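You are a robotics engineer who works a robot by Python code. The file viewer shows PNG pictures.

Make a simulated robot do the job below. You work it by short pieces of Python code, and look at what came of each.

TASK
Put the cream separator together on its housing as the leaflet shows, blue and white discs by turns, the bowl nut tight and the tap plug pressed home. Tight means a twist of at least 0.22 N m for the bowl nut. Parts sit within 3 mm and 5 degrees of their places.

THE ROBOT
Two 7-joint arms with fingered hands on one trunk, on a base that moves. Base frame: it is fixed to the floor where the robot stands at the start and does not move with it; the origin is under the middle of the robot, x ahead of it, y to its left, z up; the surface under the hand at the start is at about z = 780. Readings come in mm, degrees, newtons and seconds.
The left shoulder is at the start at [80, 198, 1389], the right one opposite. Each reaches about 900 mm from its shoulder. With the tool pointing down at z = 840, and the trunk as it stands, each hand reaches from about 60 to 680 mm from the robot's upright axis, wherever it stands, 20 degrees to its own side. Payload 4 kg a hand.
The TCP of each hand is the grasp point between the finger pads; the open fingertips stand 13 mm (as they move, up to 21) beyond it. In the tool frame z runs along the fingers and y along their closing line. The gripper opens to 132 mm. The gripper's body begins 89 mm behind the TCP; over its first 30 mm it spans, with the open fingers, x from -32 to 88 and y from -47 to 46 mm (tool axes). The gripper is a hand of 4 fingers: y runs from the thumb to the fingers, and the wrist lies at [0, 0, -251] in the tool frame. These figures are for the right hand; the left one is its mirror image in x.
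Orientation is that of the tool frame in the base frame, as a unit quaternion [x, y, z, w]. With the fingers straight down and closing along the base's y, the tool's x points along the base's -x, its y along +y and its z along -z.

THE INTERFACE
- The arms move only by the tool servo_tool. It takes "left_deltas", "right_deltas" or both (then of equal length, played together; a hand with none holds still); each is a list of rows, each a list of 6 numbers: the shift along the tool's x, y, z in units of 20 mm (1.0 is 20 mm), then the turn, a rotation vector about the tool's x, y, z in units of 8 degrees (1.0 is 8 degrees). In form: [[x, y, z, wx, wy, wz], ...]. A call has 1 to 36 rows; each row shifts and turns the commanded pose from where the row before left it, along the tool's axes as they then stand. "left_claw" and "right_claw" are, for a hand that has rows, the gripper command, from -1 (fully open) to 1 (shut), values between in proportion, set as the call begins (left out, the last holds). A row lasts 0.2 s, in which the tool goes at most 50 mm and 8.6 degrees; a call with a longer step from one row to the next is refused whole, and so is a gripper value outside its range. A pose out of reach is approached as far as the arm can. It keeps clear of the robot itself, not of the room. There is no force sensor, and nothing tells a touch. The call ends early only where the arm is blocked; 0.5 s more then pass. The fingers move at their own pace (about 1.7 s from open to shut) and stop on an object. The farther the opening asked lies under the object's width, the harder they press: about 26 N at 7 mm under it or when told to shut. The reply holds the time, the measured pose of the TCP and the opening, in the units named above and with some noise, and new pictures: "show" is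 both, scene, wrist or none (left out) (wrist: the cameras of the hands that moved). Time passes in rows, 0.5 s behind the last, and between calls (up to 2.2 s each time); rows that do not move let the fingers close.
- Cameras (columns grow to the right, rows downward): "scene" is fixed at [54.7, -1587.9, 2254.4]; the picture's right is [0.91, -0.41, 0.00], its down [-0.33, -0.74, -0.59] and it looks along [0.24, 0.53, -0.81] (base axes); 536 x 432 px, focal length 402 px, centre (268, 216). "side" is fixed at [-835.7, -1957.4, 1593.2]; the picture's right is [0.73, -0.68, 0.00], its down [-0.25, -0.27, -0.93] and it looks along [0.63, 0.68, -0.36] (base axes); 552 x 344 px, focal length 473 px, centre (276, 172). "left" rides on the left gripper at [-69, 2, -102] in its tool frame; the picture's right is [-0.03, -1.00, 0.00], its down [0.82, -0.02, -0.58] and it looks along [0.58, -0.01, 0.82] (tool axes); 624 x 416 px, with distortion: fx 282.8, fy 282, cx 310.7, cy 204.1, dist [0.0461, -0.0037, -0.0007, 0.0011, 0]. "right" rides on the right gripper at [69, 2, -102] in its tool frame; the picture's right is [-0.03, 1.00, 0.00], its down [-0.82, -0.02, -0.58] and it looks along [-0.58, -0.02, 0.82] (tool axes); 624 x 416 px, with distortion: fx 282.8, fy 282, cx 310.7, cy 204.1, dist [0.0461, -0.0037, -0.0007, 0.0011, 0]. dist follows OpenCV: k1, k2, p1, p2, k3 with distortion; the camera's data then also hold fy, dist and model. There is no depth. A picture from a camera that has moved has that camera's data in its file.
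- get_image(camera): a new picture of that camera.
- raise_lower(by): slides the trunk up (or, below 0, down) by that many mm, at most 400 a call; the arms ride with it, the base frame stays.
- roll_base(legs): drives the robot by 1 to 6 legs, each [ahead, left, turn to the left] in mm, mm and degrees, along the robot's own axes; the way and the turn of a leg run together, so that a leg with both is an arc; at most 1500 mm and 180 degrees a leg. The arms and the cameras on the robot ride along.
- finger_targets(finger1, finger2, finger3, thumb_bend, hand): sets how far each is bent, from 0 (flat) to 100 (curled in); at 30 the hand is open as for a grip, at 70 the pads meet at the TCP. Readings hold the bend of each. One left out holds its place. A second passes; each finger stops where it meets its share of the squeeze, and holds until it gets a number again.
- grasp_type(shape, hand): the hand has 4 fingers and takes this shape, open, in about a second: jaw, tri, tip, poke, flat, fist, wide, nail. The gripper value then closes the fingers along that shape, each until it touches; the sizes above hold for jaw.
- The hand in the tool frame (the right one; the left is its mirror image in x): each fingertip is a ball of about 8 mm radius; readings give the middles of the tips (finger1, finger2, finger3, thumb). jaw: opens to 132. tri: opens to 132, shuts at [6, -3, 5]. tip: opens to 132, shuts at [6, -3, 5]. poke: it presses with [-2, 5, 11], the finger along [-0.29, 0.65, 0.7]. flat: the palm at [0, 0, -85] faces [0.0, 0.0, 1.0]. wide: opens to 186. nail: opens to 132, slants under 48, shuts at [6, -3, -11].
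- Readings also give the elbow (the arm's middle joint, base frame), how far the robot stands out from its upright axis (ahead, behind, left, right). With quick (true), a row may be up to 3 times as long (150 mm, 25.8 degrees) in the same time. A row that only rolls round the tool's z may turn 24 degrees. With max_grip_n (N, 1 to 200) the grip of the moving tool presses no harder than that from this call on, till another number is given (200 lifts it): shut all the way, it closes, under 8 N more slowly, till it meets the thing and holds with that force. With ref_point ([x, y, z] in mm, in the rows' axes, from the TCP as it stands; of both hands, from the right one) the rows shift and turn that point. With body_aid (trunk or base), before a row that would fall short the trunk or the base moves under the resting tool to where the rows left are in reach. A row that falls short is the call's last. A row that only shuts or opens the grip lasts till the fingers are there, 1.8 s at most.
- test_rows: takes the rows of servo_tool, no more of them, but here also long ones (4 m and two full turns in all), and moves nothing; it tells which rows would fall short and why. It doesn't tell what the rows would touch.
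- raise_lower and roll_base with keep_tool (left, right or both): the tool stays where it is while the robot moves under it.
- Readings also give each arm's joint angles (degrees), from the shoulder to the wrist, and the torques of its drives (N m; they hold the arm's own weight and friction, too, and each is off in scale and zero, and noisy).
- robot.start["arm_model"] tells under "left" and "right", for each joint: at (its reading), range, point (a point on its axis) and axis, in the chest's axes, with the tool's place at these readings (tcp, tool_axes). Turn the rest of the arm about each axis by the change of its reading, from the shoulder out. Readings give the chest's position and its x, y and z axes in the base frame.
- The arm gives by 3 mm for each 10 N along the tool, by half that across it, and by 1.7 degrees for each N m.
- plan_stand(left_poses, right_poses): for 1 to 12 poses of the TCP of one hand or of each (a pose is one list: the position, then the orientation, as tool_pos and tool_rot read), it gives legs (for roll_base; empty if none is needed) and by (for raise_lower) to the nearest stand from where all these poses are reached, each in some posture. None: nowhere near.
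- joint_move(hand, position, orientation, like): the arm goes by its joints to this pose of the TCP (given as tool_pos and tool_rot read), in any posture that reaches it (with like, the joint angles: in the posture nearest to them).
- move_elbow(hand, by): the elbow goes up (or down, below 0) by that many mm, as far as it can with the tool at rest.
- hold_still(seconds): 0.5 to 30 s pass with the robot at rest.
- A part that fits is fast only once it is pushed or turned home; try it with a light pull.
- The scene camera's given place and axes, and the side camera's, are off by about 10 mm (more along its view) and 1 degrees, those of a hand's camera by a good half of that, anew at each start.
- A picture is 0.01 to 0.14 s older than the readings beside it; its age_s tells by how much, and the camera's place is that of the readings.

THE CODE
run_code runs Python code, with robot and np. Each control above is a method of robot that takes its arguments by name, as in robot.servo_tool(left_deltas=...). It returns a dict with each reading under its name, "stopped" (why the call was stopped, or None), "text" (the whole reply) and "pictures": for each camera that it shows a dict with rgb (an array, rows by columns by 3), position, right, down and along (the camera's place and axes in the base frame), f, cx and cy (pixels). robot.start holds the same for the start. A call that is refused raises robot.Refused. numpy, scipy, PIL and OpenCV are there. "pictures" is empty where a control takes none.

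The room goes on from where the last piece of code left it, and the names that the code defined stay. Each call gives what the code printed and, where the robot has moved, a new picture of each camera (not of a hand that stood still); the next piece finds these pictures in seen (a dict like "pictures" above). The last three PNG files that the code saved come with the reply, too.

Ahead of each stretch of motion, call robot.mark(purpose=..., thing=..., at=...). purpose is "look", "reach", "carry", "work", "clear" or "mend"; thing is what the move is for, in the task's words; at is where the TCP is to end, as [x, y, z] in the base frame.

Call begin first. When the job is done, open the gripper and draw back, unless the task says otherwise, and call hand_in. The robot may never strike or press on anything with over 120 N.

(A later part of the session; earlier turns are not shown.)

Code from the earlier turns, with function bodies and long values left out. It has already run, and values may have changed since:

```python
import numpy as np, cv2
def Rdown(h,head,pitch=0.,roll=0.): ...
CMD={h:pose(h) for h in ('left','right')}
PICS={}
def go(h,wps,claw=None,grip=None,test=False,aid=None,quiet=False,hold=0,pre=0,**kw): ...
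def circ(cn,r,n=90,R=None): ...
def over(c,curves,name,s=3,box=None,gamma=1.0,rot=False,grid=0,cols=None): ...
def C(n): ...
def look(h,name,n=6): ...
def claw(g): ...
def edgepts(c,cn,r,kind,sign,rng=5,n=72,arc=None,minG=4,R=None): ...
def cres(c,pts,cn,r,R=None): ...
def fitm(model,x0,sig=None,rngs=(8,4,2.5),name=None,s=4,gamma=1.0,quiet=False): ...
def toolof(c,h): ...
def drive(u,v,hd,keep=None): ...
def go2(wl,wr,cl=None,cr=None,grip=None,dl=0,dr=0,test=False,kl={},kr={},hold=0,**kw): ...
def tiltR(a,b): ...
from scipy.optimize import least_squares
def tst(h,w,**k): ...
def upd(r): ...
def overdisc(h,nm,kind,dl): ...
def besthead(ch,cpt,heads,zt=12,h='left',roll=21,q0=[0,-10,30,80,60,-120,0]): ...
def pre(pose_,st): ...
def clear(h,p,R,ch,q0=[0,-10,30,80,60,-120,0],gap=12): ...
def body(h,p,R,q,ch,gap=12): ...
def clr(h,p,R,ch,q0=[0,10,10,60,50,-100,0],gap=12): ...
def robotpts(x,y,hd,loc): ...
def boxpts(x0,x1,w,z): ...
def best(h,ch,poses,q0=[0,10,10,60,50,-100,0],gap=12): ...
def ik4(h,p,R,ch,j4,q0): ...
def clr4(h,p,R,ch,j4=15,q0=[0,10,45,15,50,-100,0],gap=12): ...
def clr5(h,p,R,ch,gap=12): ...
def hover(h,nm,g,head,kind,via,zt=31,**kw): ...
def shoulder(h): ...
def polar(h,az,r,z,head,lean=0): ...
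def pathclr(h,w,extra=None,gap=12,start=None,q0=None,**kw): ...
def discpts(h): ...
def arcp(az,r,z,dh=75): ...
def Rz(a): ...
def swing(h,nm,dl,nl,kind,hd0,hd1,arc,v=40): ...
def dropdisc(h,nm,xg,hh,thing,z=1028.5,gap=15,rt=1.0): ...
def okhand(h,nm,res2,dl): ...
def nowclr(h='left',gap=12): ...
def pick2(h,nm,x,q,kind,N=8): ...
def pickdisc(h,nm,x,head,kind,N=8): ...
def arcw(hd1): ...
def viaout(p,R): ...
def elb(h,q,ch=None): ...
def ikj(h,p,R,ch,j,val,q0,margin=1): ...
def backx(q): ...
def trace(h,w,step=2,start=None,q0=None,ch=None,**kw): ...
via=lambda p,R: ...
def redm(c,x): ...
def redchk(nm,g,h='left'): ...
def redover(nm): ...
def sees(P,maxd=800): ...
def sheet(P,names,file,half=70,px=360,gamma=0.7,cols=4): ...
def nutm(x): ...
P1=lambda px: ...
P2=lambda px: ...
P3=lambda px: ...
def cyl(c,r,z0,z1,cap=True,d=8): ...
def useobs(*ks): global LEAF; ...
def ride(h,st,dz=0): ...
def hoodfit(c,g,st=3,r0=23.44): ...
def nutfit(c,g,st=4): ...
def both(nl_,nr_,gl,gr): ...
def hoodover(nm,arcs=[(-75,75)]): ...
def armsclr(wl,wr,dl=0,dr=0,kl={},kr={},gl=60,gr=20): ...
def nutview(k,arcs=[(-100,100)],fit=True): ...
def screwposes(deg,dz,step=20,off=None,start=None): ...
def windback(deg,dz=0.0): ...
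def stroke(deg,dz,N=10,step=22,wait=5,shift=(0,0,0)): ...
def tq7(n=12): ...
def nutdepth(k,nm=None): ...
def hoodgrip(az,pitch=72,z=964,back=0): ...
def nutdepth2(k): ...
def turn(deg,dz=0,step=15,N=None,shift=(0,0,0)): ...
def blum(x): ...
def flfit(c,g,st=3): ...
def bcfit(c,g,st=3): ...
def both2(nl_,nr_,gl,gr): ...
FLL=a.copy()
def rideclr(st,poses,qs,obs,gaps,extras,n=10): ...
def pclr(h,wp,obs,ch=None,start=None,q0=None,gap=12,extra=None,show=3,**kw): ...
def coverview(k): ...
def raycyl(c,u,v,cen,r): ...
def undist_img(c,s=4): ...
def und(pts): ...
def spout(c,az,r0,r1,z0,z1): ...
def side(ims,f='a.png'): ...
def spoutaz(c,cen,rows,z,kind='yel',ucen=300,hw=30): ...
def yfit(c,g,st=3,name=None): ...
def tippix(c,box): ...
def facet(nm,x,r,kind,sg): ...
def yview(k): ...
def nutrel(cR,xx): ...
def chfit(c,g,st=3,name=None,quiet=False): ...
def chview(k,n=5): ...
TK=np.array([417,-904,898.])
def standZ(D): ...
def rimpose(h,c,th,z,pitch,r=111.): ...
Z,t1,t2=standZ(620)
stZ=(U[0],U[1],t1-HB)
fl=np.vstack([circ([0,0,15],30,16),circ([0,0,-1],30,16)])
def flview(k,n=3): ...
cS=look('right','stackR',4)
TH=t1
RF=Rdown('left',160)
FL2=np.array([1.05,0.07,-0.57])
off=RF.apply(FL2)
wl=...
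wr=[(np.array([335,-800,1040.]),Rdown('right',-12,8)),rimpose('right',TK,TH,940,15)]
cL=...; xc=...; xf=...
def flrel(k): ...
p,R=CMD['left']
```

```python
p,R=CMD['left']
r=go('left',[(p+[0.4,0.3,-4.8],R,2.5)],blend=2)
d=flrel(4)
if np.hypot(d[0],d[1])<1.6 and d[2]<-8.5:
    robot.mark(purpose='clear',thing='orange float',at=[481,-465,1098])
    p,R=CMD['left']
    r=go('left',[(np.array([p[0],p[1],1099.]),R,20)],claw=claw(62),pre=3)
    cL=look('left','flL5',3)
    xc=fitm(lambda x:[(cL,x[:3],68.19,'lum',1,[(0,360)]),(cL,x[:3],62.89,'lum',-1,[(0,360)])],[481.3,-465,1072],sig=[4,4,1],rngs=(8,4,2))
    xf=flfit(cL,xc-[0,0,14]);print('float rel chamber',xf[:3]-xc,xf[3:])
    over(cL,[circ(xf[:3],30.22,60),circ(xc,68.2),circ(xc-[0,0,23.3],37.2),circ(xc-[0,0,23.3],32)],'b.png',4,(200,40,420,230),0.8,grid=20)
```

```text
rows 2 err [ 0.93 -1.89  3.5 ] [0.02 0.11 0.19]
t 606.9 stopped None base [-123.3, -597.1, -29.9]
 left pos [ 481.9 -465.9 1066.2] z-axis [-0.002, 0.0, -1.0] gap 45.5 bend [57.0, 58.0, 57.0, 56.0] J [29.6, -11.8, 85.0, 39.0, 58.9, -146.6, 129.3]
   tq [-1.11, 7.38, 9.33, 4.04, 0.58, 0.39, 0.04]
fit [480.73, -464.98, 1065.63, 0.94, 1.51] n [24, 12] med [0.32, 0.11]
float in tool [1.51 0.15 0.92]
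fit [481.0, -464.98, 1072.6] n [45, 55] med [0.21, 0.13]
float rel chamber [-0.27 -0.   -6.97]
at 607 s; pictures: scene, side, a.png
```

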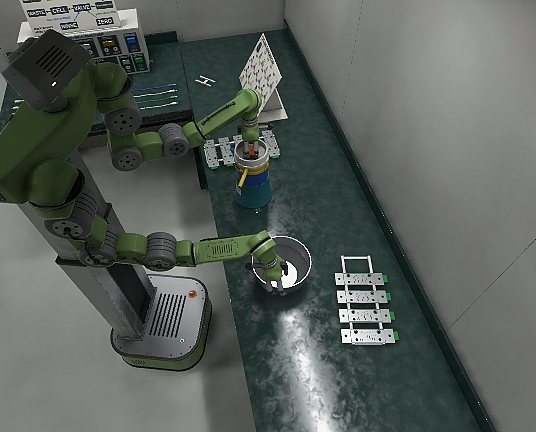

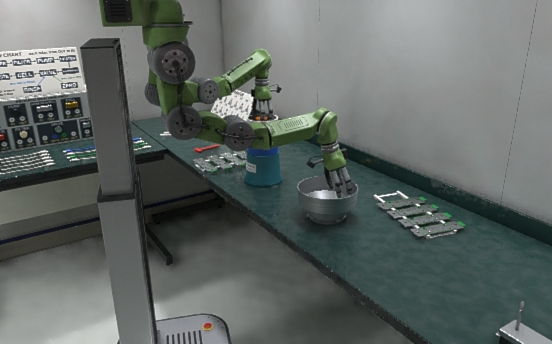

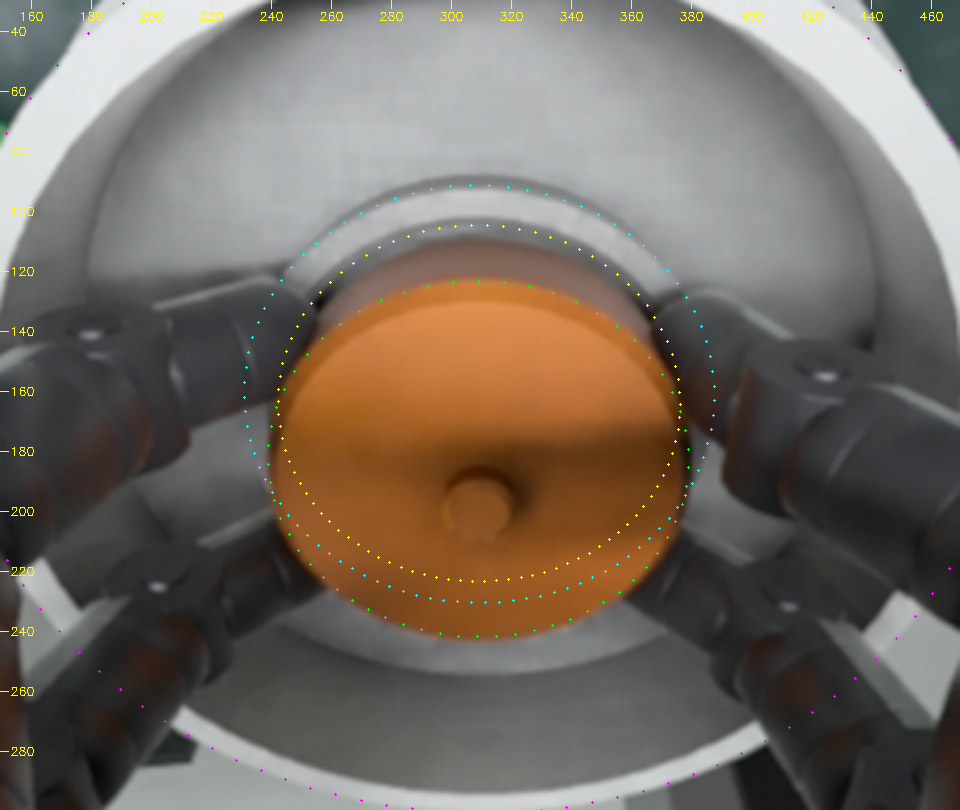

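```python
p,R=CMD['left']
r=go('left',[(p+[0,0,3.8],R,4)],quiet=True)
robot.mark(purpose='clear',thing='orange float',at=[481,-465,1098])
p,R=CMD['left']
r=go('left',[(np.array([p[0],p[1],1099.]),R,20)],claw=claw(62),pre=3)
cL=look('left','flL5',3)
xc=fitm(lambda x:[(cL,x[:3],68.19,'lum',1,[(0,360)]),(cL,x[:3],62.89,'lum',-1,[(0,360)])],[481.3,-465,1072],sig=[4,4,1],rngs=(8,4,2))
xf=flfit(cL,xc-[0,0,14]);print('float rel chamber',xf[:3]-xc,xf[3:])
over(cL,[circ(xf[:3],30.22,60),circ(xc,68.2),circ(xc-[0,0,23.3],37.2),circ(xc-[0,0,23.3],32)],'a.png',4,(200,40,420,230),0.8,grid=20);
```

```text
rows 6 err [-0.27 -0.99 -2.4 ] [0.15 0.21 0.3 ]
t 610.0 stopped None base [-123.3, -597.1, -29.9]
 left pos [ 480.7 -465.  1096.6] z-axis [-0.004, 0.003, -1.0] gap 62.1 bend [51.0, 52.0, 51.0, 51.0] J [29.7, -11.1, 92.4, 32.6, 62.7, -151.2, 133.0]
   tq [-0.69, 10.47, 11.53, 5.99, 0.34, 0.08, 0.08]
fit [480.53, -465.51, 1071.6] n [43, 56] med [0.18, 0.1]
fit [480.64, -466.04, 1057.86, 0.22, 0.13] n [24, 12] med [0.13, 0.1]
float rel chamber [  0.11  -0.53 -13.73] [0.22 0.13]
at 610 s; pictures: scene, left, side, a.png
```

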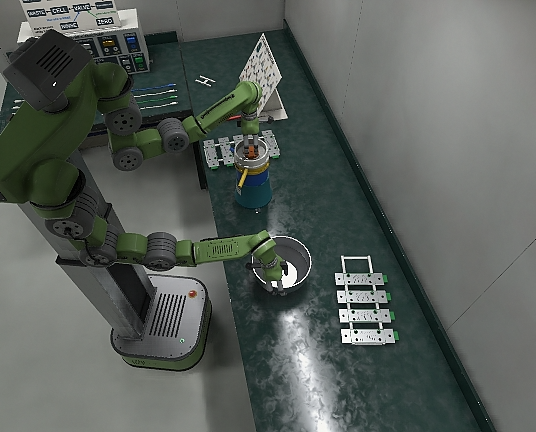

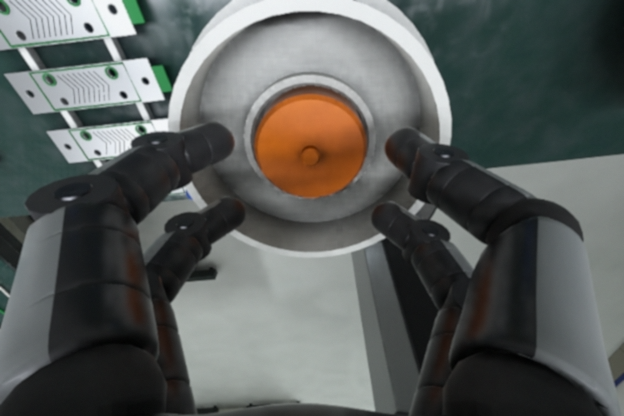

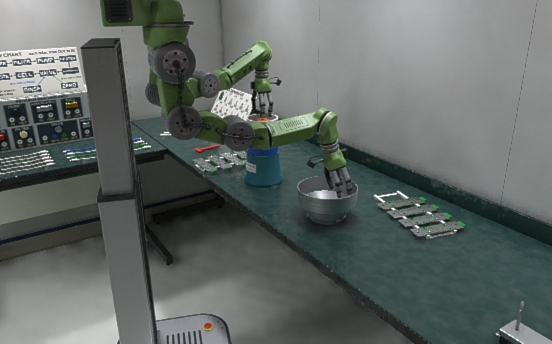

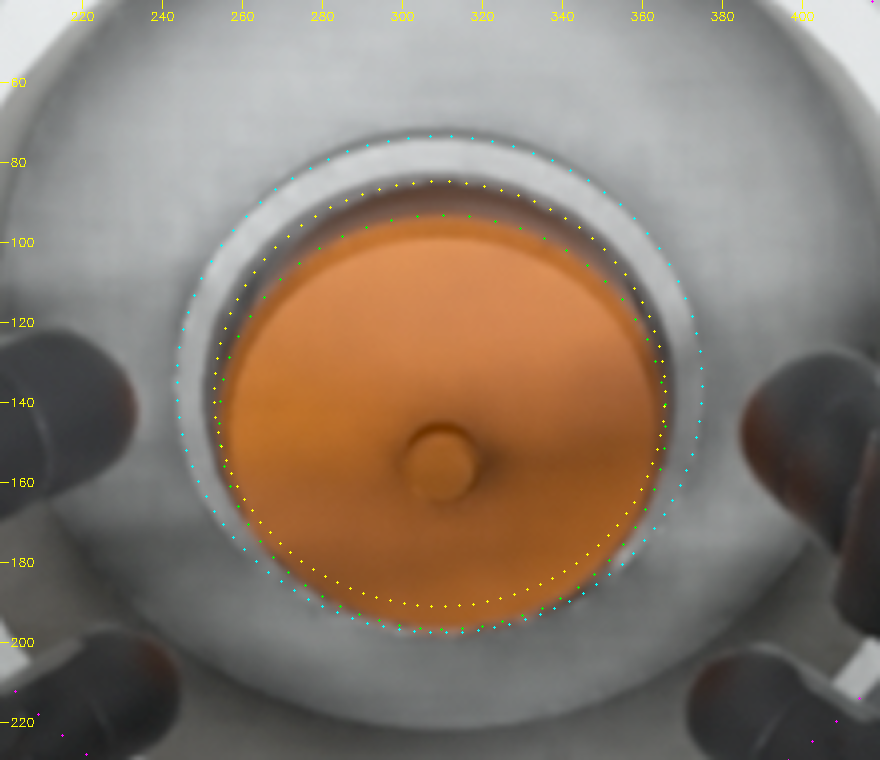

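```python
cR=look('right','tkR1',4)
xt=fitm(lambda x:[(cR,x[:3],x[3],'lum',1,[(170,360),(0,30)]),(cR,x[:3],x[4],'lum',-1,[(170,360),(0,30)])],[417,-904,898,114,110],sig=[6,6,3,2,2],rngs=(10,5,2.5))
over(cR,[circ(xt[:3],xt[3]),circ(xt[:3],xt[4]),circ([xt[0],xt[1],800],12,20)],'a.png',3,(280,0,624,260),0.9,grid=20)
xs=fitm(lambda x:[(cS,x[:3],68.19,'lum',1,[(0,360)]),(cS,x[:3],62.89,'lum',-1,[(0,360)])],[482,-465,1072],sig=[4,4,1],rngs=(5,3,2))
print(spoutaz(cS,np.r_[xs[:2],0],range(234,280,8),1017,ucen=305,hw=30))
over(cS,[spout(xs,229.7,68,162,1025,1012),spout(xs,109.7,68,142,994,972),circ(xs,68.2)],'b.png',4,(260,140,520,410),0.9,rot=True);
```

```text
fit [418.73, -901.37, 898.28, 113.49, 110.31] n [6, 6] med [0.33, 0.15]
fit [482.66, -465.43, 1071.09] n [65, 58] med [0.14, 0.18]
[(234, np.float64(291.5), np.float64(20.0), np.float64(154.2), np.float64(-132.2)), (242, np.float64(298.0), np.float64(23.0), np.float64(143.3), np.float64(-131.7)), (250, np.float64(306.1), np.float64(21.6), np.float64(130.9), np.float64(-131.5)), (258, np.float64(314.0), np.float64(21.0), np.float64(118.2), np.float64(-131.2)), (266, np.float64(321.8), np.float64(18.7), np.float64(104.9), np.float64(-130.7)), (274, np.float64(328.0), np.float64(13.0), np.float64(92.0), np.float64(-129.3))]
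at 610 s; pictures: a.png, b.png
```

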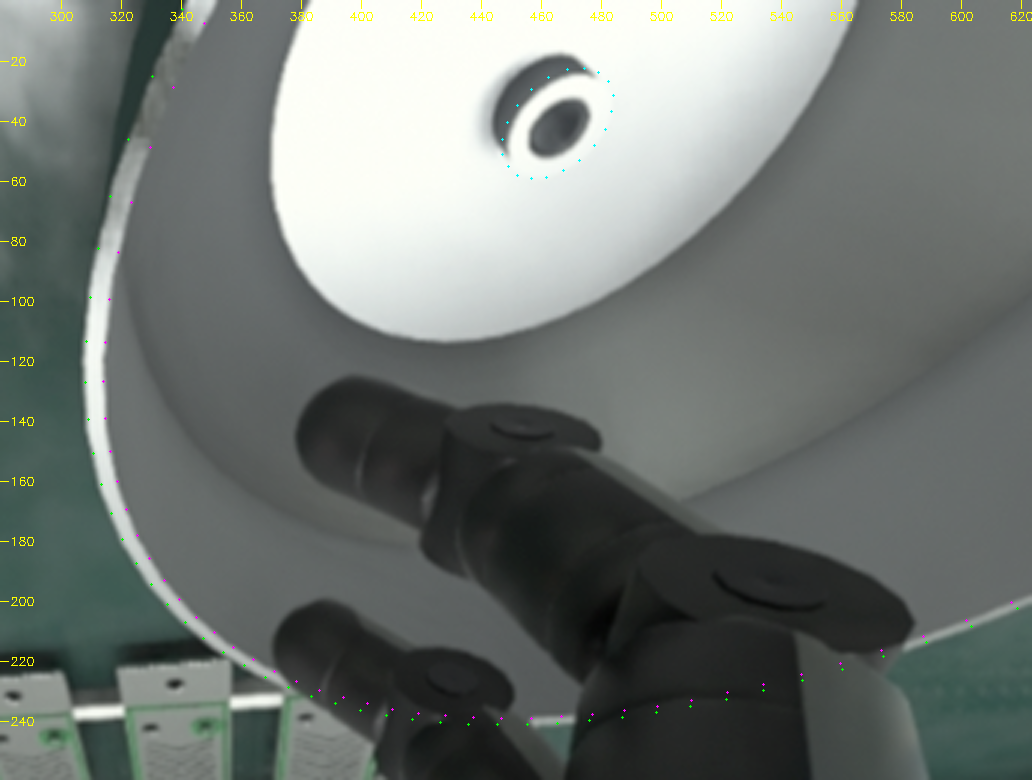

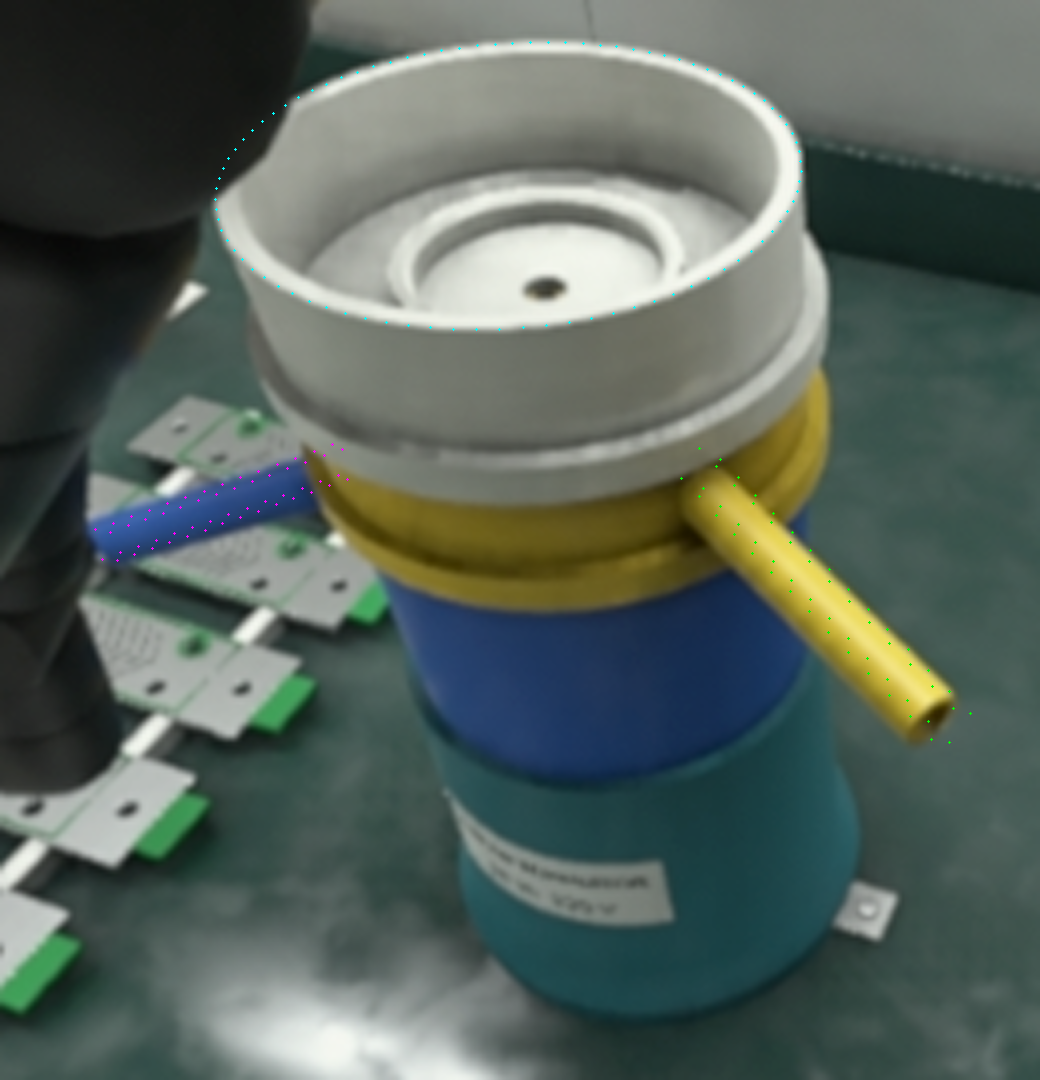

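```python
TK=xt[:3].copy();TH=-29.9
OBS=['bluec','ycov','chcov','tank','wall']
wl=[(np.array([481,-600,1098.]),Rdown('left',92,0)),(np.array([478,-720,1020.]),Rdown('left',25,7)),rimpose('left',TK,TH,938,15,112)]
q=pclr('left',wl,OBS,gap=62,show=3,blend=45)
print(armsclr(wl,[CMD['right']],gl=62,gr=60,kl=dict(blend=45)))
q=pclr('left',[rimpose('left',TK,TH,884,15,112),rimpose('left',TK,TH,1195,15,112)],['bluec','ycov','chcov'],gap=62,show=2,start=wl[-1],q0=q,blend=1)
print(tst('left',wl,blend=45))
```

```text
0 [ 481. -468. 1099.] [  29.  -11.   92.   33.   63. -152.  132.] clr 23(9) back -32 
3 [ 481. -510. 1099.] [  24.  -10.   89.   36.   66. -155.  119.] clr 14(9) back -28 
6 [ 481. -558. 1098.] [  18.   -7.   85.   38.   68. -157.  103.] clr 13(9) back -17 
9 [ 481. -605. 1090.] [  11.   -2.   75.   44.   70. -161.   88.] clr 52(9) back -0 
12 [ 480. -649. 1066.] [   5.    3.   62.   52.   65. -158.   67.] clr 72(9) back 19 
15 [ 479. -692. 1038.] [  -0.    8.   49.   59.   56. -150.   40.] clr 87(9)  
18 [ 477. -732. 1007.] [  -5.   11.   39.   62.   45. -137.   11.] clr 96(9)  
21 [ 476. -769.  972.] [  -8.   11.   33.   64.   36. -121.  -19.] clr 56(9)  
24 [ 475. -801.  941.] [ -10.   13.   29.   62.   32. -108.  -44.] clr 24(9)  
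25 [ 475. -804.  938.] [ -10.   13.   28.   62.   31. -107.  -46.] clr 21(9)  
left rows 26 min clr 13 at 6
[254. 255. 257. 258. 260. 261. 263. 264. 264. 265. 257. 240. 225. 212. 199. 189. 180. 173. 160. 142. 127. 114. 102.  91.  86.  84.]
0 [ 475. -804.  928.] [ -10.   13.   27.   61.   30. -105.  -47.] clr 115(3)  
2 [ 475. -804.  907.] [ -10.   14.   23.   61.   29. -101.  -49.] clr 109(3)  
4 [ 475. -804.  992.] [ -10.   12.   35.   64.   37. -118.  -41.] clr 136(3)  
6 [ 475. -804. 1076.] [ -10.   12.   47.   61.   47. -134.  -32.] clr 176(3)  
8 [ 475. -804. 1159.] [ -10.   15.   60.   52.   57. -148.  -22.] clr 218(2)  
10 [ 475. -804. 1195.] [ -10.   17.   67.   44.   60. -152.  -18.] clr 240(2)  
left rows 11 min clr 108 at 1
26 rows: every row is in reach
at 610 s; pictures: scene, side
```

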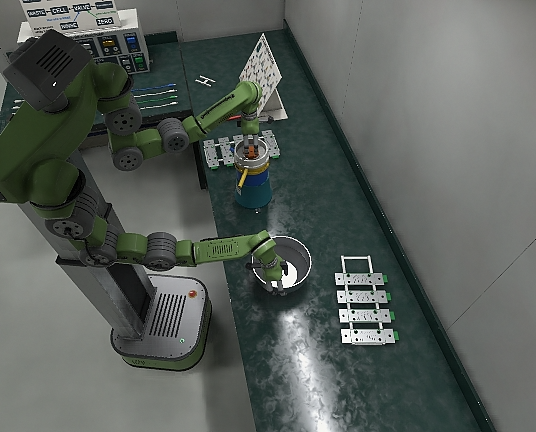

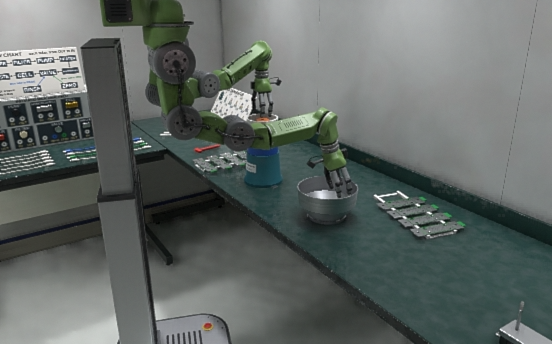

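```python
pL=rimpose('left',TK,TH,884,15,112)[0]
robot.mark(purpose='reach',thing='tank',at=[float(v) for v in np.round(pL)])
r=go('left',wl,blend=45,claw=claw(50))
cL=look('left','tkL1',4);cR=look('right','tkR2',4)
def edg(c,cn,r,sg,rg=3,R=None): return edgepts(c,cn,r,'lum',sg,rg,n=240,R=R)
def tkfit(cams,g,ro=113.5,ri=110.3,free=False,st=2,quiet=False):
    x=np.r_[g[:3],0,0,ro,ri].astype(float);x0=x.copy();sig=np.array([6,6,4,st,st]+([2,2] if free else [.01,.01]))
    for rg in (7,4,2.5,2):
        E=[(c,k,edg(c,x[:3],x[k],sg,rg,tiltR(*x[3:5]))) for c in cams for k,sg in((5,1),(6,-1))]
        f=lambda x:np.concatenate([cres(c,e,x[:3],x[k],tiltR(*x[3:5])) for c,k,e in E if len(e)]+[0.5*(x-x0)/sig])
        x=least_squares(f,x,loss='cauchy',f_scale=max(0.4,rg/6)).x
    if not quiet: print('tank',x,[(len(e),round(float(np.median(np.abs(cres(c,e,x[:3],x[k],tiltR(*x[3:5]))))),2)) for c,k,e in E if len(e)])
    return x
xt=tkfit([cL,cR],TK,free=True);tkfit([cL],xt,*xt[5:]);tkfit([cR],xt,*xt[5:])
side([over(c,[circ(xt[:3],xt[5]),circ(xt[:3],xt[6])],None,2.2,b,0.9,grid=20) for c,b in((cR,(280,0,624,260)),(cL,(0,0,344,260)))])
```

```text
rows 26 err [ 1.94 -2.02 -1.5 ] [ 0.07 -0.    0.1 ]
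t 616.2 stopped None base [-123.3, -597.1, -29.9]
 left pos [ 476.5 -806.3  936.5] z-axis [0.225, -0.128, -0.966] gap 48.5 bend [55.0, 55.0, 55.0, 56.0] J [-10.0, 10.7, 33.7, 56.7, 30.1, -104.4, -47.4]
   tq [-0.25, 12.74, 11.53, 6.89, 0.27, 0.26, 0.0]
tank [ 419.6  -902.31  897.29    0.17   -0.02  113.77  110.43] [(68, 0.13), (67, 0.16), (73, 0.19), (71, 0.14)]
tank [ 420.63 -902.84  896.37   -0.17    0.01  113.77  110.43] [(67, 0.13), (65, 0.16)]
tank [ 418.94 -901.9   897.94    0.04    0.16  113.77  110.43] [(73, 0.19), (72, 0.12)]
at 616 s; pictures: scene, left, side, a.png
```

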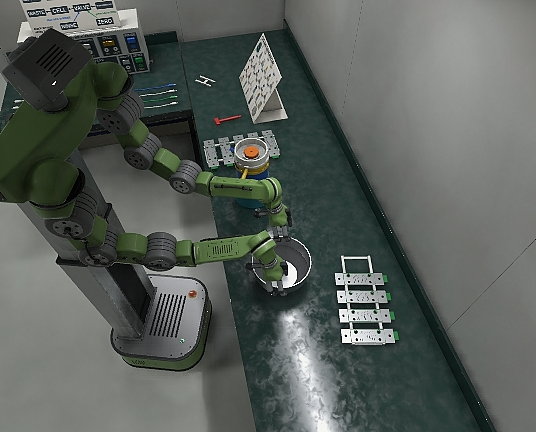

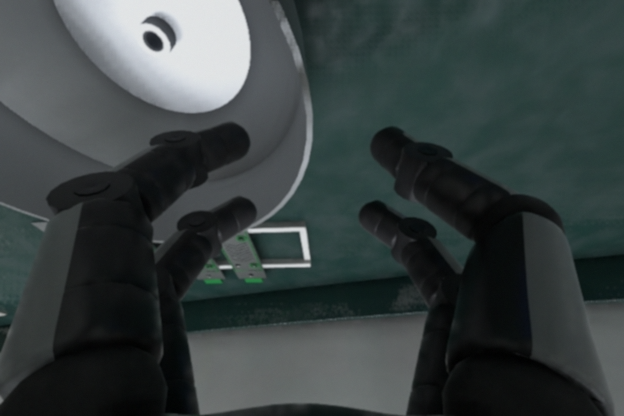

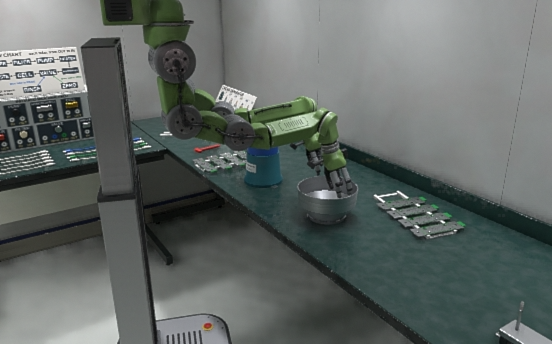

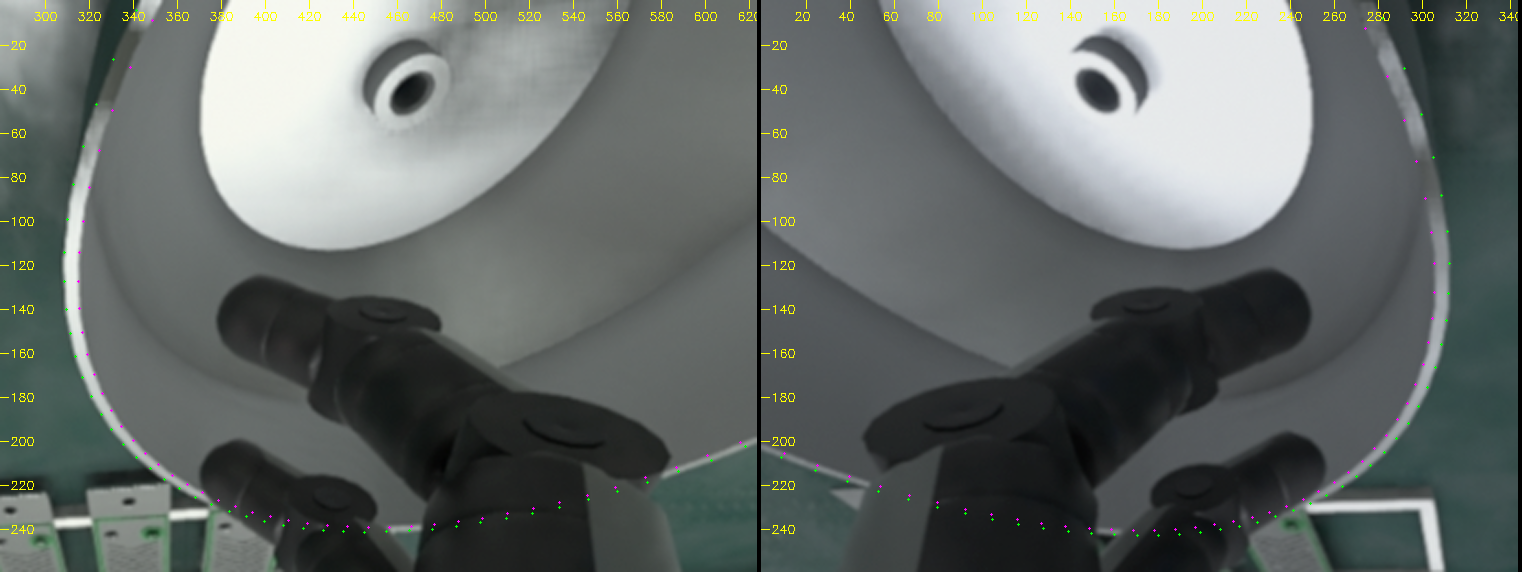

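```python
RO,RI=113.77,110.43
GL=rimpose('left',[420.0,-902.4],TH,881,15,110.7);GR=rimpose('right',[419.2,-902.0],TH,881,15,110.7)
robot.mark(purpose='reach',thing='tank',at=[float(v) for v in np.round(GL[0])])
r=go2([(GL[0]+[0,0,30],GL[1],18),(*GL,14)],[(GR[0]+[0,0,30],GR[1],18),(*GR,14)],cl=claw(28),cr=claw(28),blend=10)
def tkview(k,g,show=True):
    cL=look('left','tkL%d'%k,3);cR=look('right','tkR%d'%k,3);o={}
    for h,c,nm in(('left',cL,'tkL%d'%k),('right',cR,'tkR%d'%k)):
        T=toolof(PICS[nm],h);gg=g[h] if isinstance(g,dict) else None
        x=tkfit([c],T[0]+T[1].apply(gg) if gg is not None else g,RO,RI,st=1);o[h]=(x,T[1].inv().apply(x[:3]-T[0]));print(h,'in tool',o[h][1])
    if show: side([over(c,[circ(o[h][0][:3],RO,180,tiltR(*o[h][0][3:5])),circ(o[h][0][:3],RI,180,tiltR(*o[h][0][3:5]))],None,2.0,b,0.8,grid=20) for h,c,b in(('right',cR,(220,0,624,340)),('left',cL,(0,0,404,340)))])
    return o
o=tkview(3,xt[:3])
```

```text
rows 5 [array([ 0.52,  0.23, -1.5 ]), array([ 0.98, -1.53,  1.1 ])]
t 617.7 stopped None base [-123.3, -597.1, -29.9]
 left pos [ 475.7 -806.2  879.5] z-axis [0.225, -0.128, -0.966] gap 28.3 bend [62.0, 62.0, 62.0, 61.0] J [-10.1, 14.1, 26.2, 50.6, 24.1, -90.7, -52.7]
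   tq [-0.65, 13.1, 11.23, 6.97, 0.22, 0.29, 0.02]
 right pos [ 365.  -999.5  882.1] z-axis [0.225, -0.128, -0.966] gap 27.8 bend [62.0, 62.0, 62.0, 62.0] J [-10.6, 9.1, 42.6, 34.8, 21.7, -84.8, -54.3]
   tq [-0.36, 14.14, 11.51, 7.82, -0.04, 0.11, -0.07]
tank [ 420.55 -902.91  897.08    0.01   -0.07  113.77  110.43] [(73, 0.16), (65, 0.13)]
left in tool [  3.38 111.92 -17.46]
tank [ 419.2  -900.42  896.7    -0.11   -0.29  113.77  110.43] [(77, 0.23), (71, 0.16)]
right in tool [ -2.47 112.43 -16.37]
at 618 s; pictures: scene, right, left, side, a.png
```

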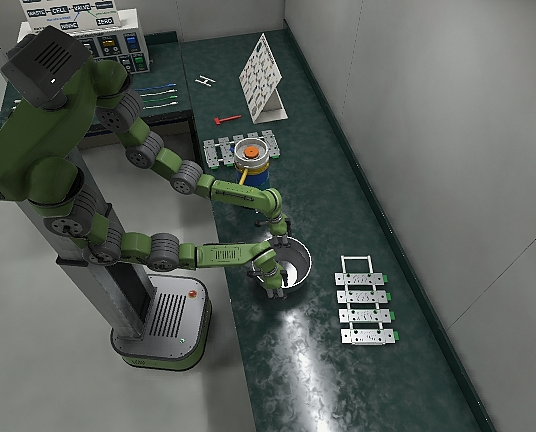

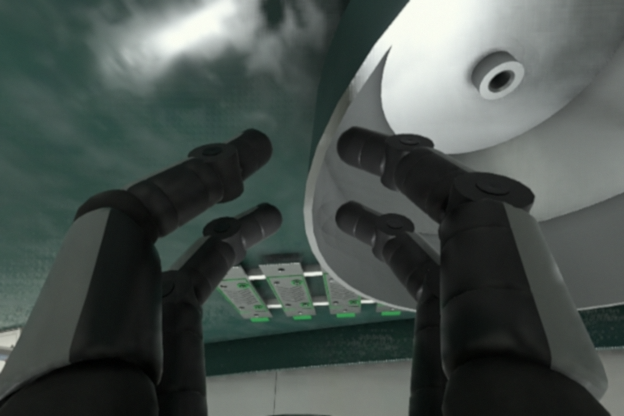

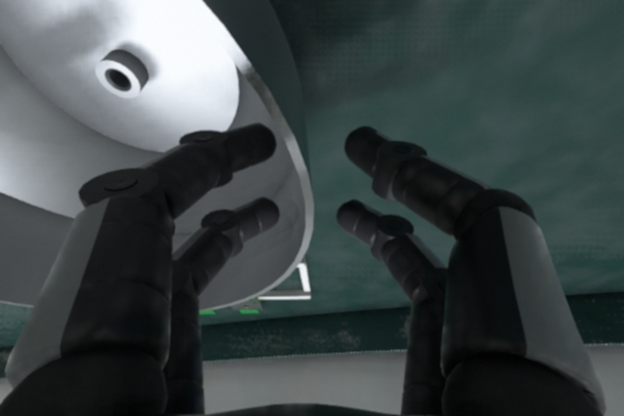

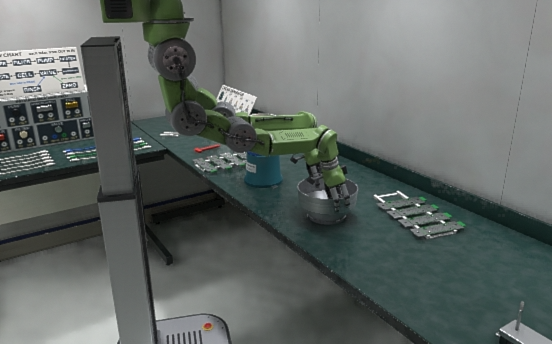

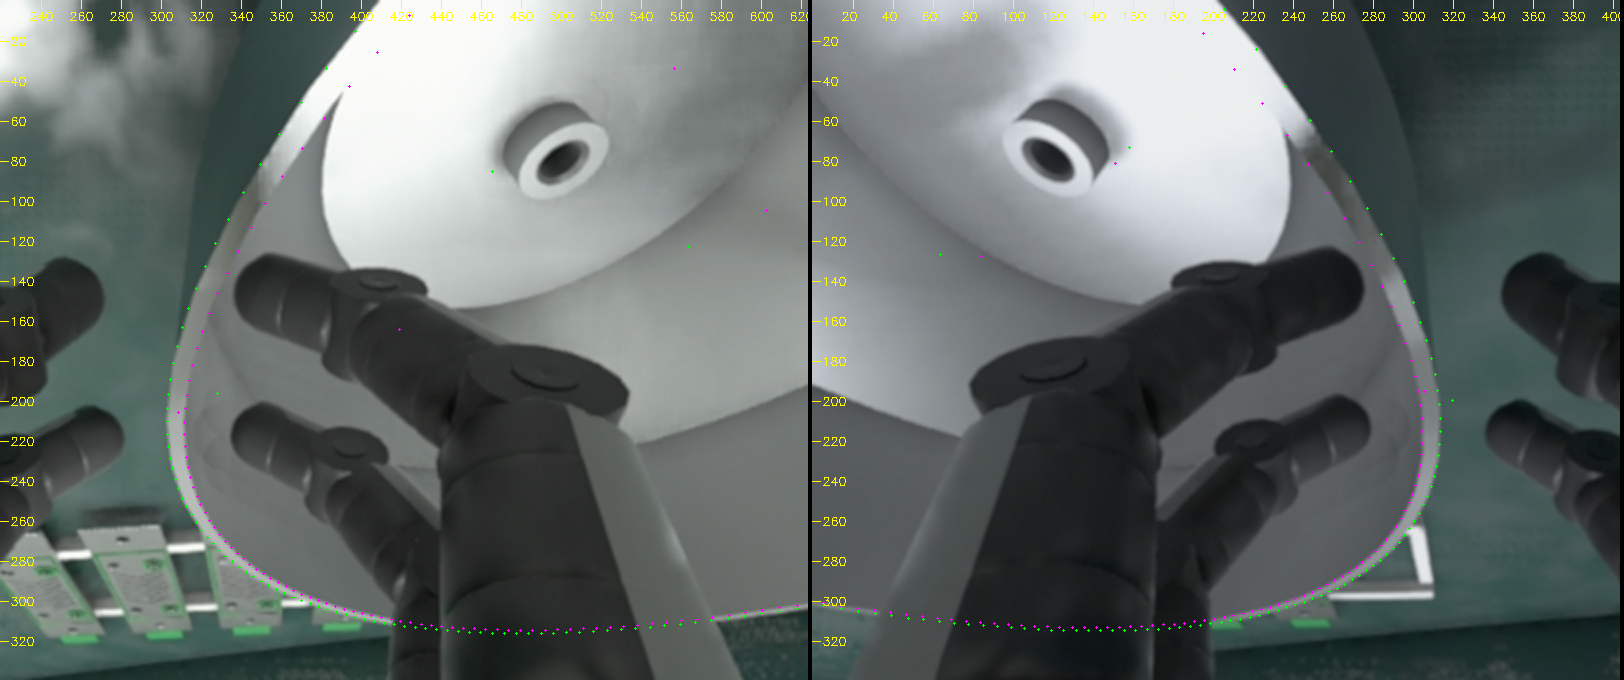

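```python
wl=[(CMD['left'][0]+CMD['left'][1].apply([0,1.2,0]),CMD['left'][1])];wr=[(CMD['right'][0]+CMD['right'][1].apply([0,1.3,0]),CMD['right'][1])]
r=go2(wl,wr,cl=1.0,cr=1.0,grip=12,hold=4)
print(r['left_fingertips'],r['right_fingertips'])
o=tkview(4,{h:o[h][1] for h in o})
```

```text
rows 5 [array([ 0.12,  0.97, -1.6 ]), array([ 2.63, -1.26,  1.3 ])]
t 619.1 stopped None base [-123.3, -597.1, -29.9]
 left pos [ 474.7 -806.5  879.4] z-axis [0.225, -0.128, -0.966] gap 0.1 bend [69.0, 67.0, 71.0, 70.0] J [-10.2, 14.0, 26.2, 50.6, 24.0, -90.7, -52.6]
   tq [-0.25, 13.61, 10.54, 6.43, -0.16, 0.08, 0.03]
 right pos [ 367.3 -998.1  882.3] z-axis [0.227, -0.128, -0.966] gap 0.0 bend [67.0, 66.0, 71.0, 70.0] J [-10.7, 9.1, 42.6, 34.7, 21.7, -84.8, -54.1]
   tq [0.07, 13.72, 10.14, 7.01, -0.1, -0.03, -0.05]
[[-17.6, 9.4, 5.4], [18.4, 12.1, 4.6], [18.1, -5.8, 4.0], [-18.9, -6.1, 5.0]] [[18.1, 13.0, 6.2], [-18.5, 13.8, 6.3], [-18.0, -6.3, 4.6], [18.3, -5.2, 5.9]]
tank [ 420.02 -902.98  897.68   -0.03   -0.05  113.77  110.43] [(71, 0.16), (66, 0.12)]
left in tool [  3.67 110.98 -17.47]
tank [ 418.4  -900.44  897.27   -0.01   -0.19  113.77  110.43] [(73, 0.2), (69, 0.16)]
right in tool [ -2.22 111.09 -16.19]
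at 619 s; pictures: scene, right, left, side, a.png
```

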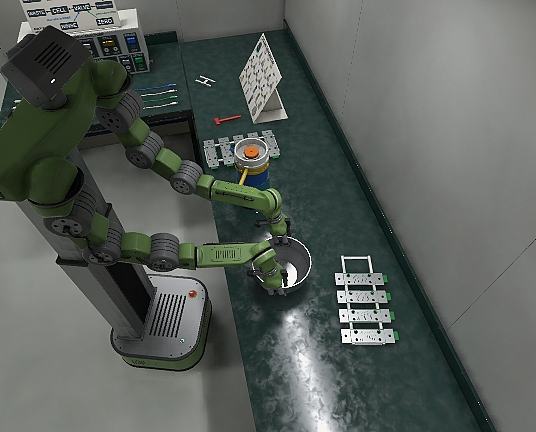

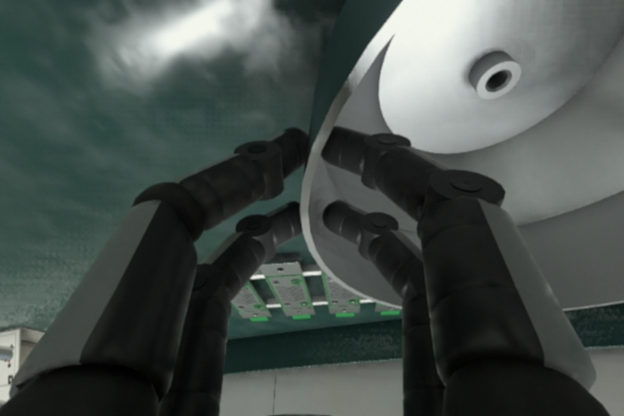

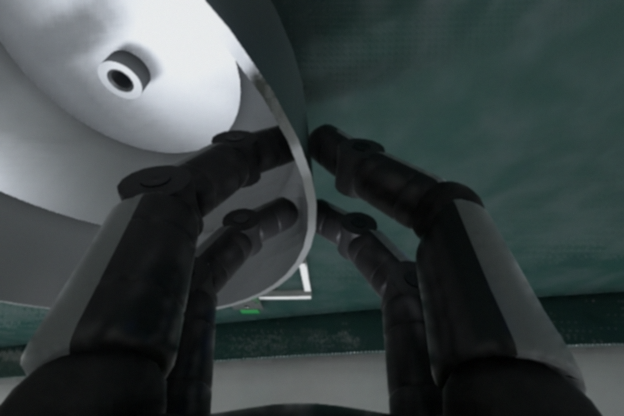

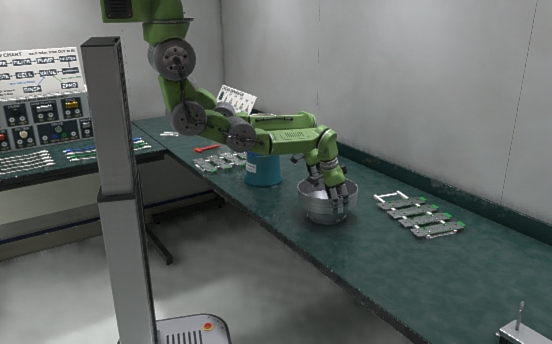

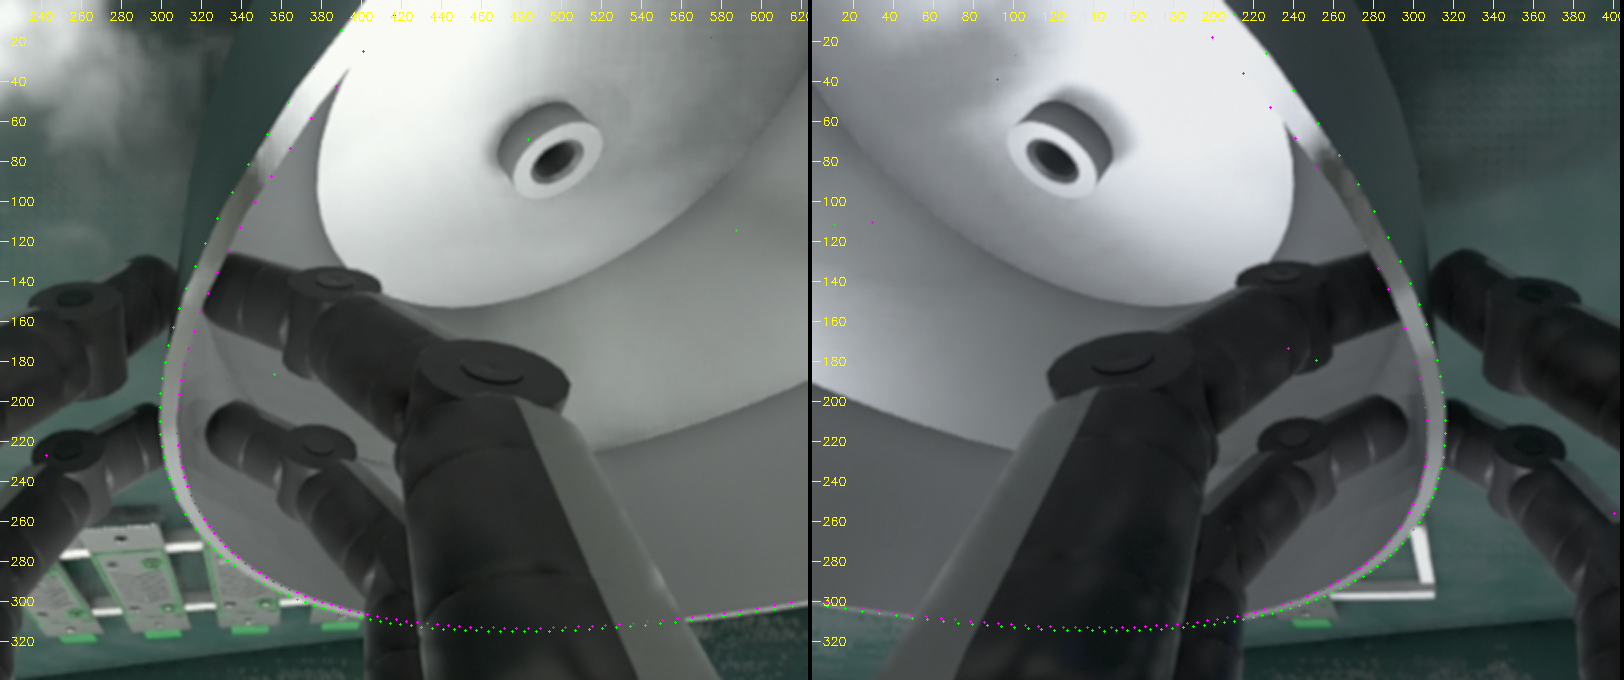

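```python
robot.mark(purpose='carry',thing='tank',at=[458,-357,1170])
TL0={h:o[h][1].copy() for h in o}
r=go2([(CMD['left'][0]+[0,0,25],CMD['left'][1])],[(CMD['right'][0]+[0,0,25],CMD['right'][1])],v=9)
print(r['left_fingertips'],r['right_fingertips'],r['chest position'])
o=tkview(5,TL0)
```

```text
rows 6 [array([ 1.22, -0.43, -2.2 ]), array([ 2.33, -0.06,  0.7 ])]
t 620.6 stopped None base [-123.3, -597.1, -29.9]
 left pos [ 475.8 -807.9  903.8] z-axis [0.225, -0.128, -0.966] gap 0.6 bend [70.0, 69.0, 72.0, 71.0] J [-10.3, 12.1, 29.9, 52.8, 26.2, -96.0, -50.5]
   tq [-0.57, 15.5, 12.61, 7.92, 0.05, 0.29, 0.05]
 right pos [ 367.  -996.9  906.7] z-axis [0.227, -0.126, -0.966] gap 0.0 bend [69.0, 69.0, 72.0, 70.0] J [-10.8, 6.6, 47.1, 36.5, 23.6, -89.6, -52.4]
   tq [0.1, 15.88, 12.78, 8.58, -0.08, 0.17, 0.04]
[[-18.1, 7.2, 5.1], [18.4, 9.7, 5.2], [17.6, -3.5, 3.1], [-18.9, -6.1, 5.0]] [[18.1, 9.7, 5.5], [-18.2, 11.3, 5.2], [-18.6, -4.3, 3.2], [17.9, -4.1, 4.7]] [-116.2, -599.1, 1422.9]
tank [ 420.11 -903.51  921.86   -0.32   -0.3   113.77  110.43] [(73, 0.23), (67, 0.16)]
left in tool [  3.3  109.78 -18.18]
tank [ 420.75 -900.9   922.04   -0.5    -0.51  113.77  110.43] [(77, 0.22), (71, 0.16)]
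right in tool [ -2.3  110.12 -16.64]
at 621 s; pictures: scene, right, left, side, a.png
```

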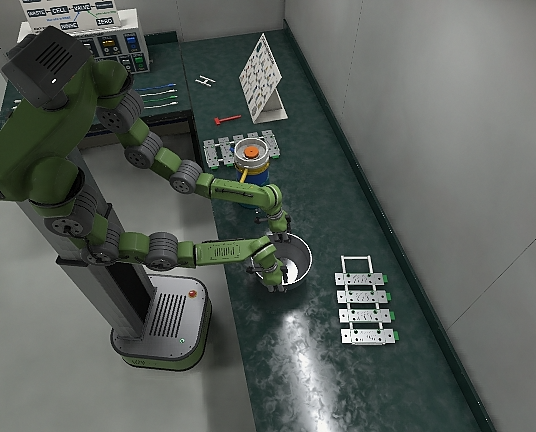

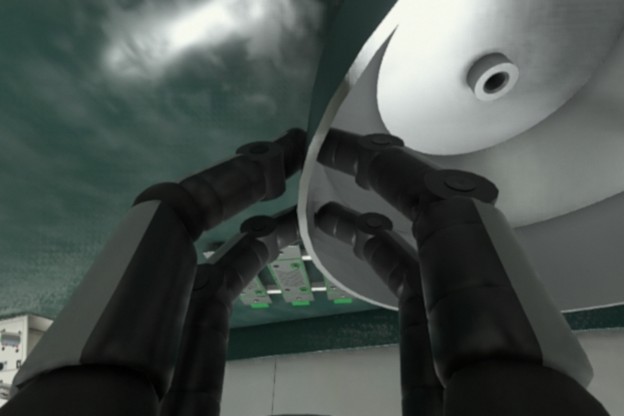

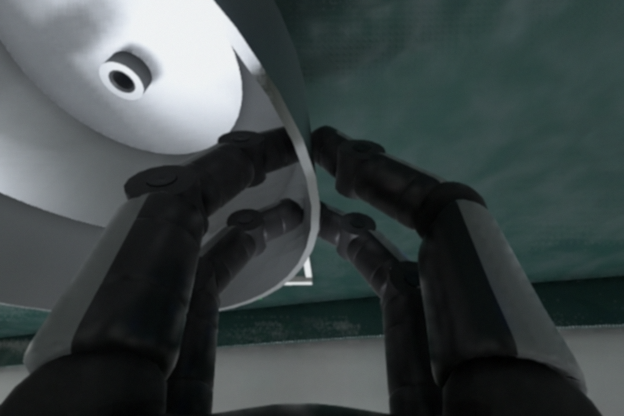

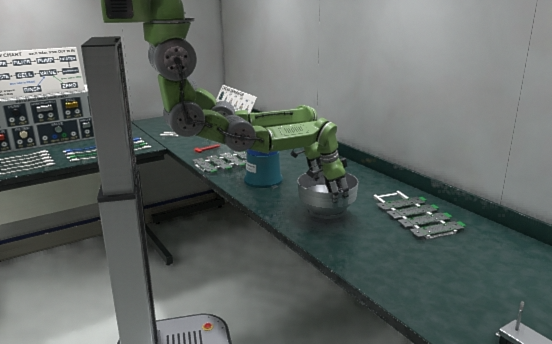

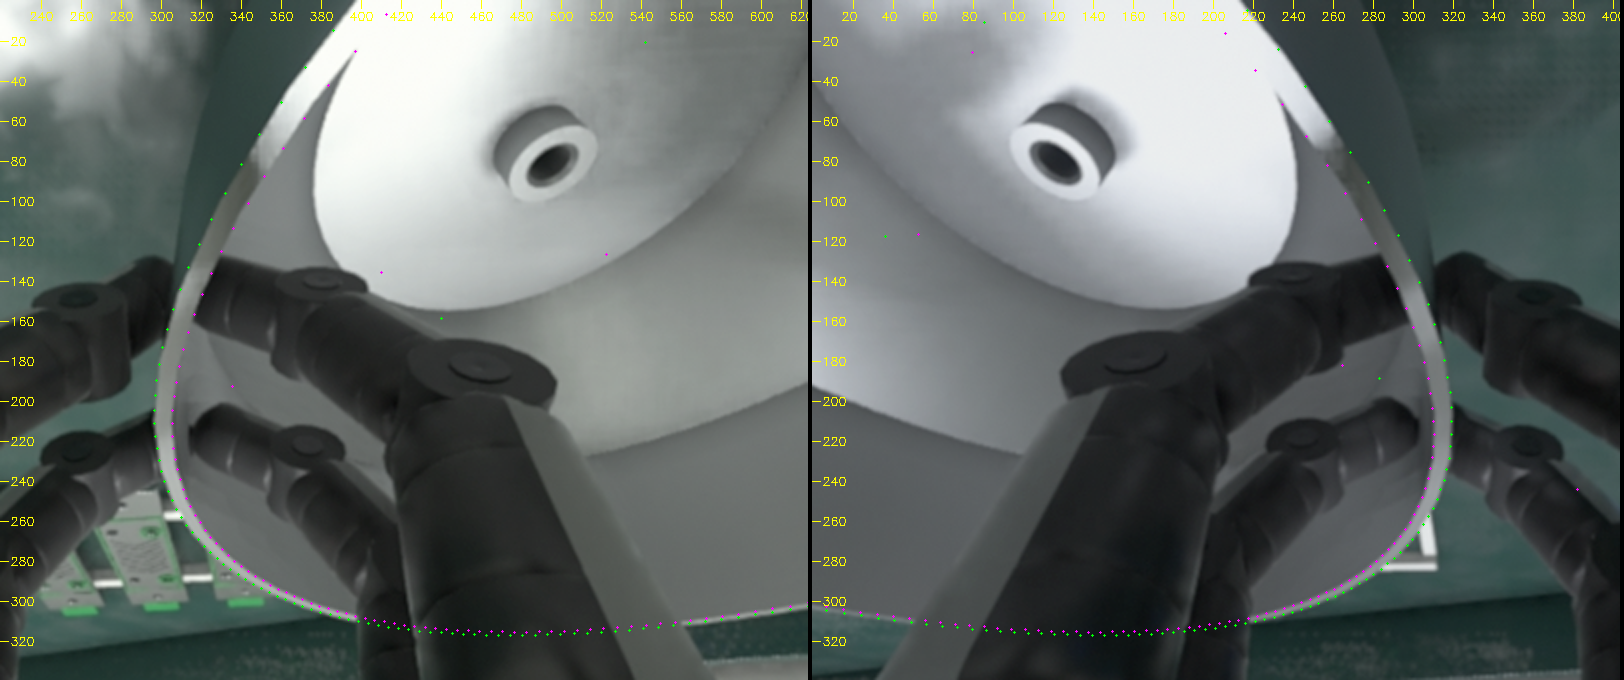

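```python
TL0={h:o[h][1].copy() for h in o}
dz=1192-CMD['left'][0][2]
wl=[(CMD['left'][0]+[0,0,dz],CMD['left'][1])];wr=[(CMD['right'][0]+[0,0,dz],CMD['right'][1])]
if go2(wl,wr,test=True,v=28):
    r=go2(wl,wr,v=28)
    print(r['left_fingertips'],r['right_fingertips'],r['chest position'])
    o=tkview(6,TL0)
```

```text
13 every row is in reach
left fingertips at the last pose, as now bent (base frame): [[458.0, -808.0, 1180.0], [487.0, -827.0, 1190.0], [494.0, -814.0, 1191.0], [464.0, -795.0, 1180.0]]
right fingertips at the last pose, as now bent (base frame): [[357.0, -981.0, 1183.0], [388.0, -997.0, 1192.0], [380.0, -1010.0, 1194.0], [350.0, -993.0, 1183.0]]
rows 13 [array([ 2.72, -1.03, -1.9 ]), array([ 3.93, -2.26,  0.4 ])]
t 623.7 stopped None base [-123.3, -597.1, -29.9]
 left pos [ 477.3 -808.5 1190.1] z-axis [0.222, -0.129, -0.966] gap 0.6 bend [70.0, 69.0, 72.0, 71.0] J [-10.3, 14.8, 68.5, 43.1, 55.0, -145.1, -23.3]
   tq [1.42, 16.51, 13.26, 7.33, -0.6, -0.54, 0.05]
 right pos [ 368.6 -999.1 1192.4] z-axis [0.227, -0.126, -0.966] gap 0.0 bend [69.0, 68.0, 72.0, 70.0] J [-10.7, 12.1, 81.6, 27.1, 46.8, -133.8, -30.9]
   tq [1.79, 17.09, 12.69, 7.75, -1.02, -0.6, 0.03]
[[-18.1, 7.2, 5.1], [18.4, 9.7, 5.2], [18.2, -3.4, 3.4], [-18.7, -5.5, 3.6]] [[18.1, 9.7, 5.5], [-18.2, 11.3, 5.2], [-17.7, -2.9, 2.4], [19.4, -4.1, 4.9]] [-115.9, -600.2, 1429.4]
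tank [ 420.46 -903.84 1208.18    0.02   -0.54  113.77  110.43] [(66, 0.17), (65, 0.1)]
left in tool [  3.4  110.36 -17.04]
tank [ 419.5  -903.58 1207.86   -0.08   -0.69  113.77  110.43] [(69, 0.16), (67, 0.14)]
right in tool [ -2.45 110.25 -17.03]
at 624 s; pictures: scene, right, left, side, a.png
```

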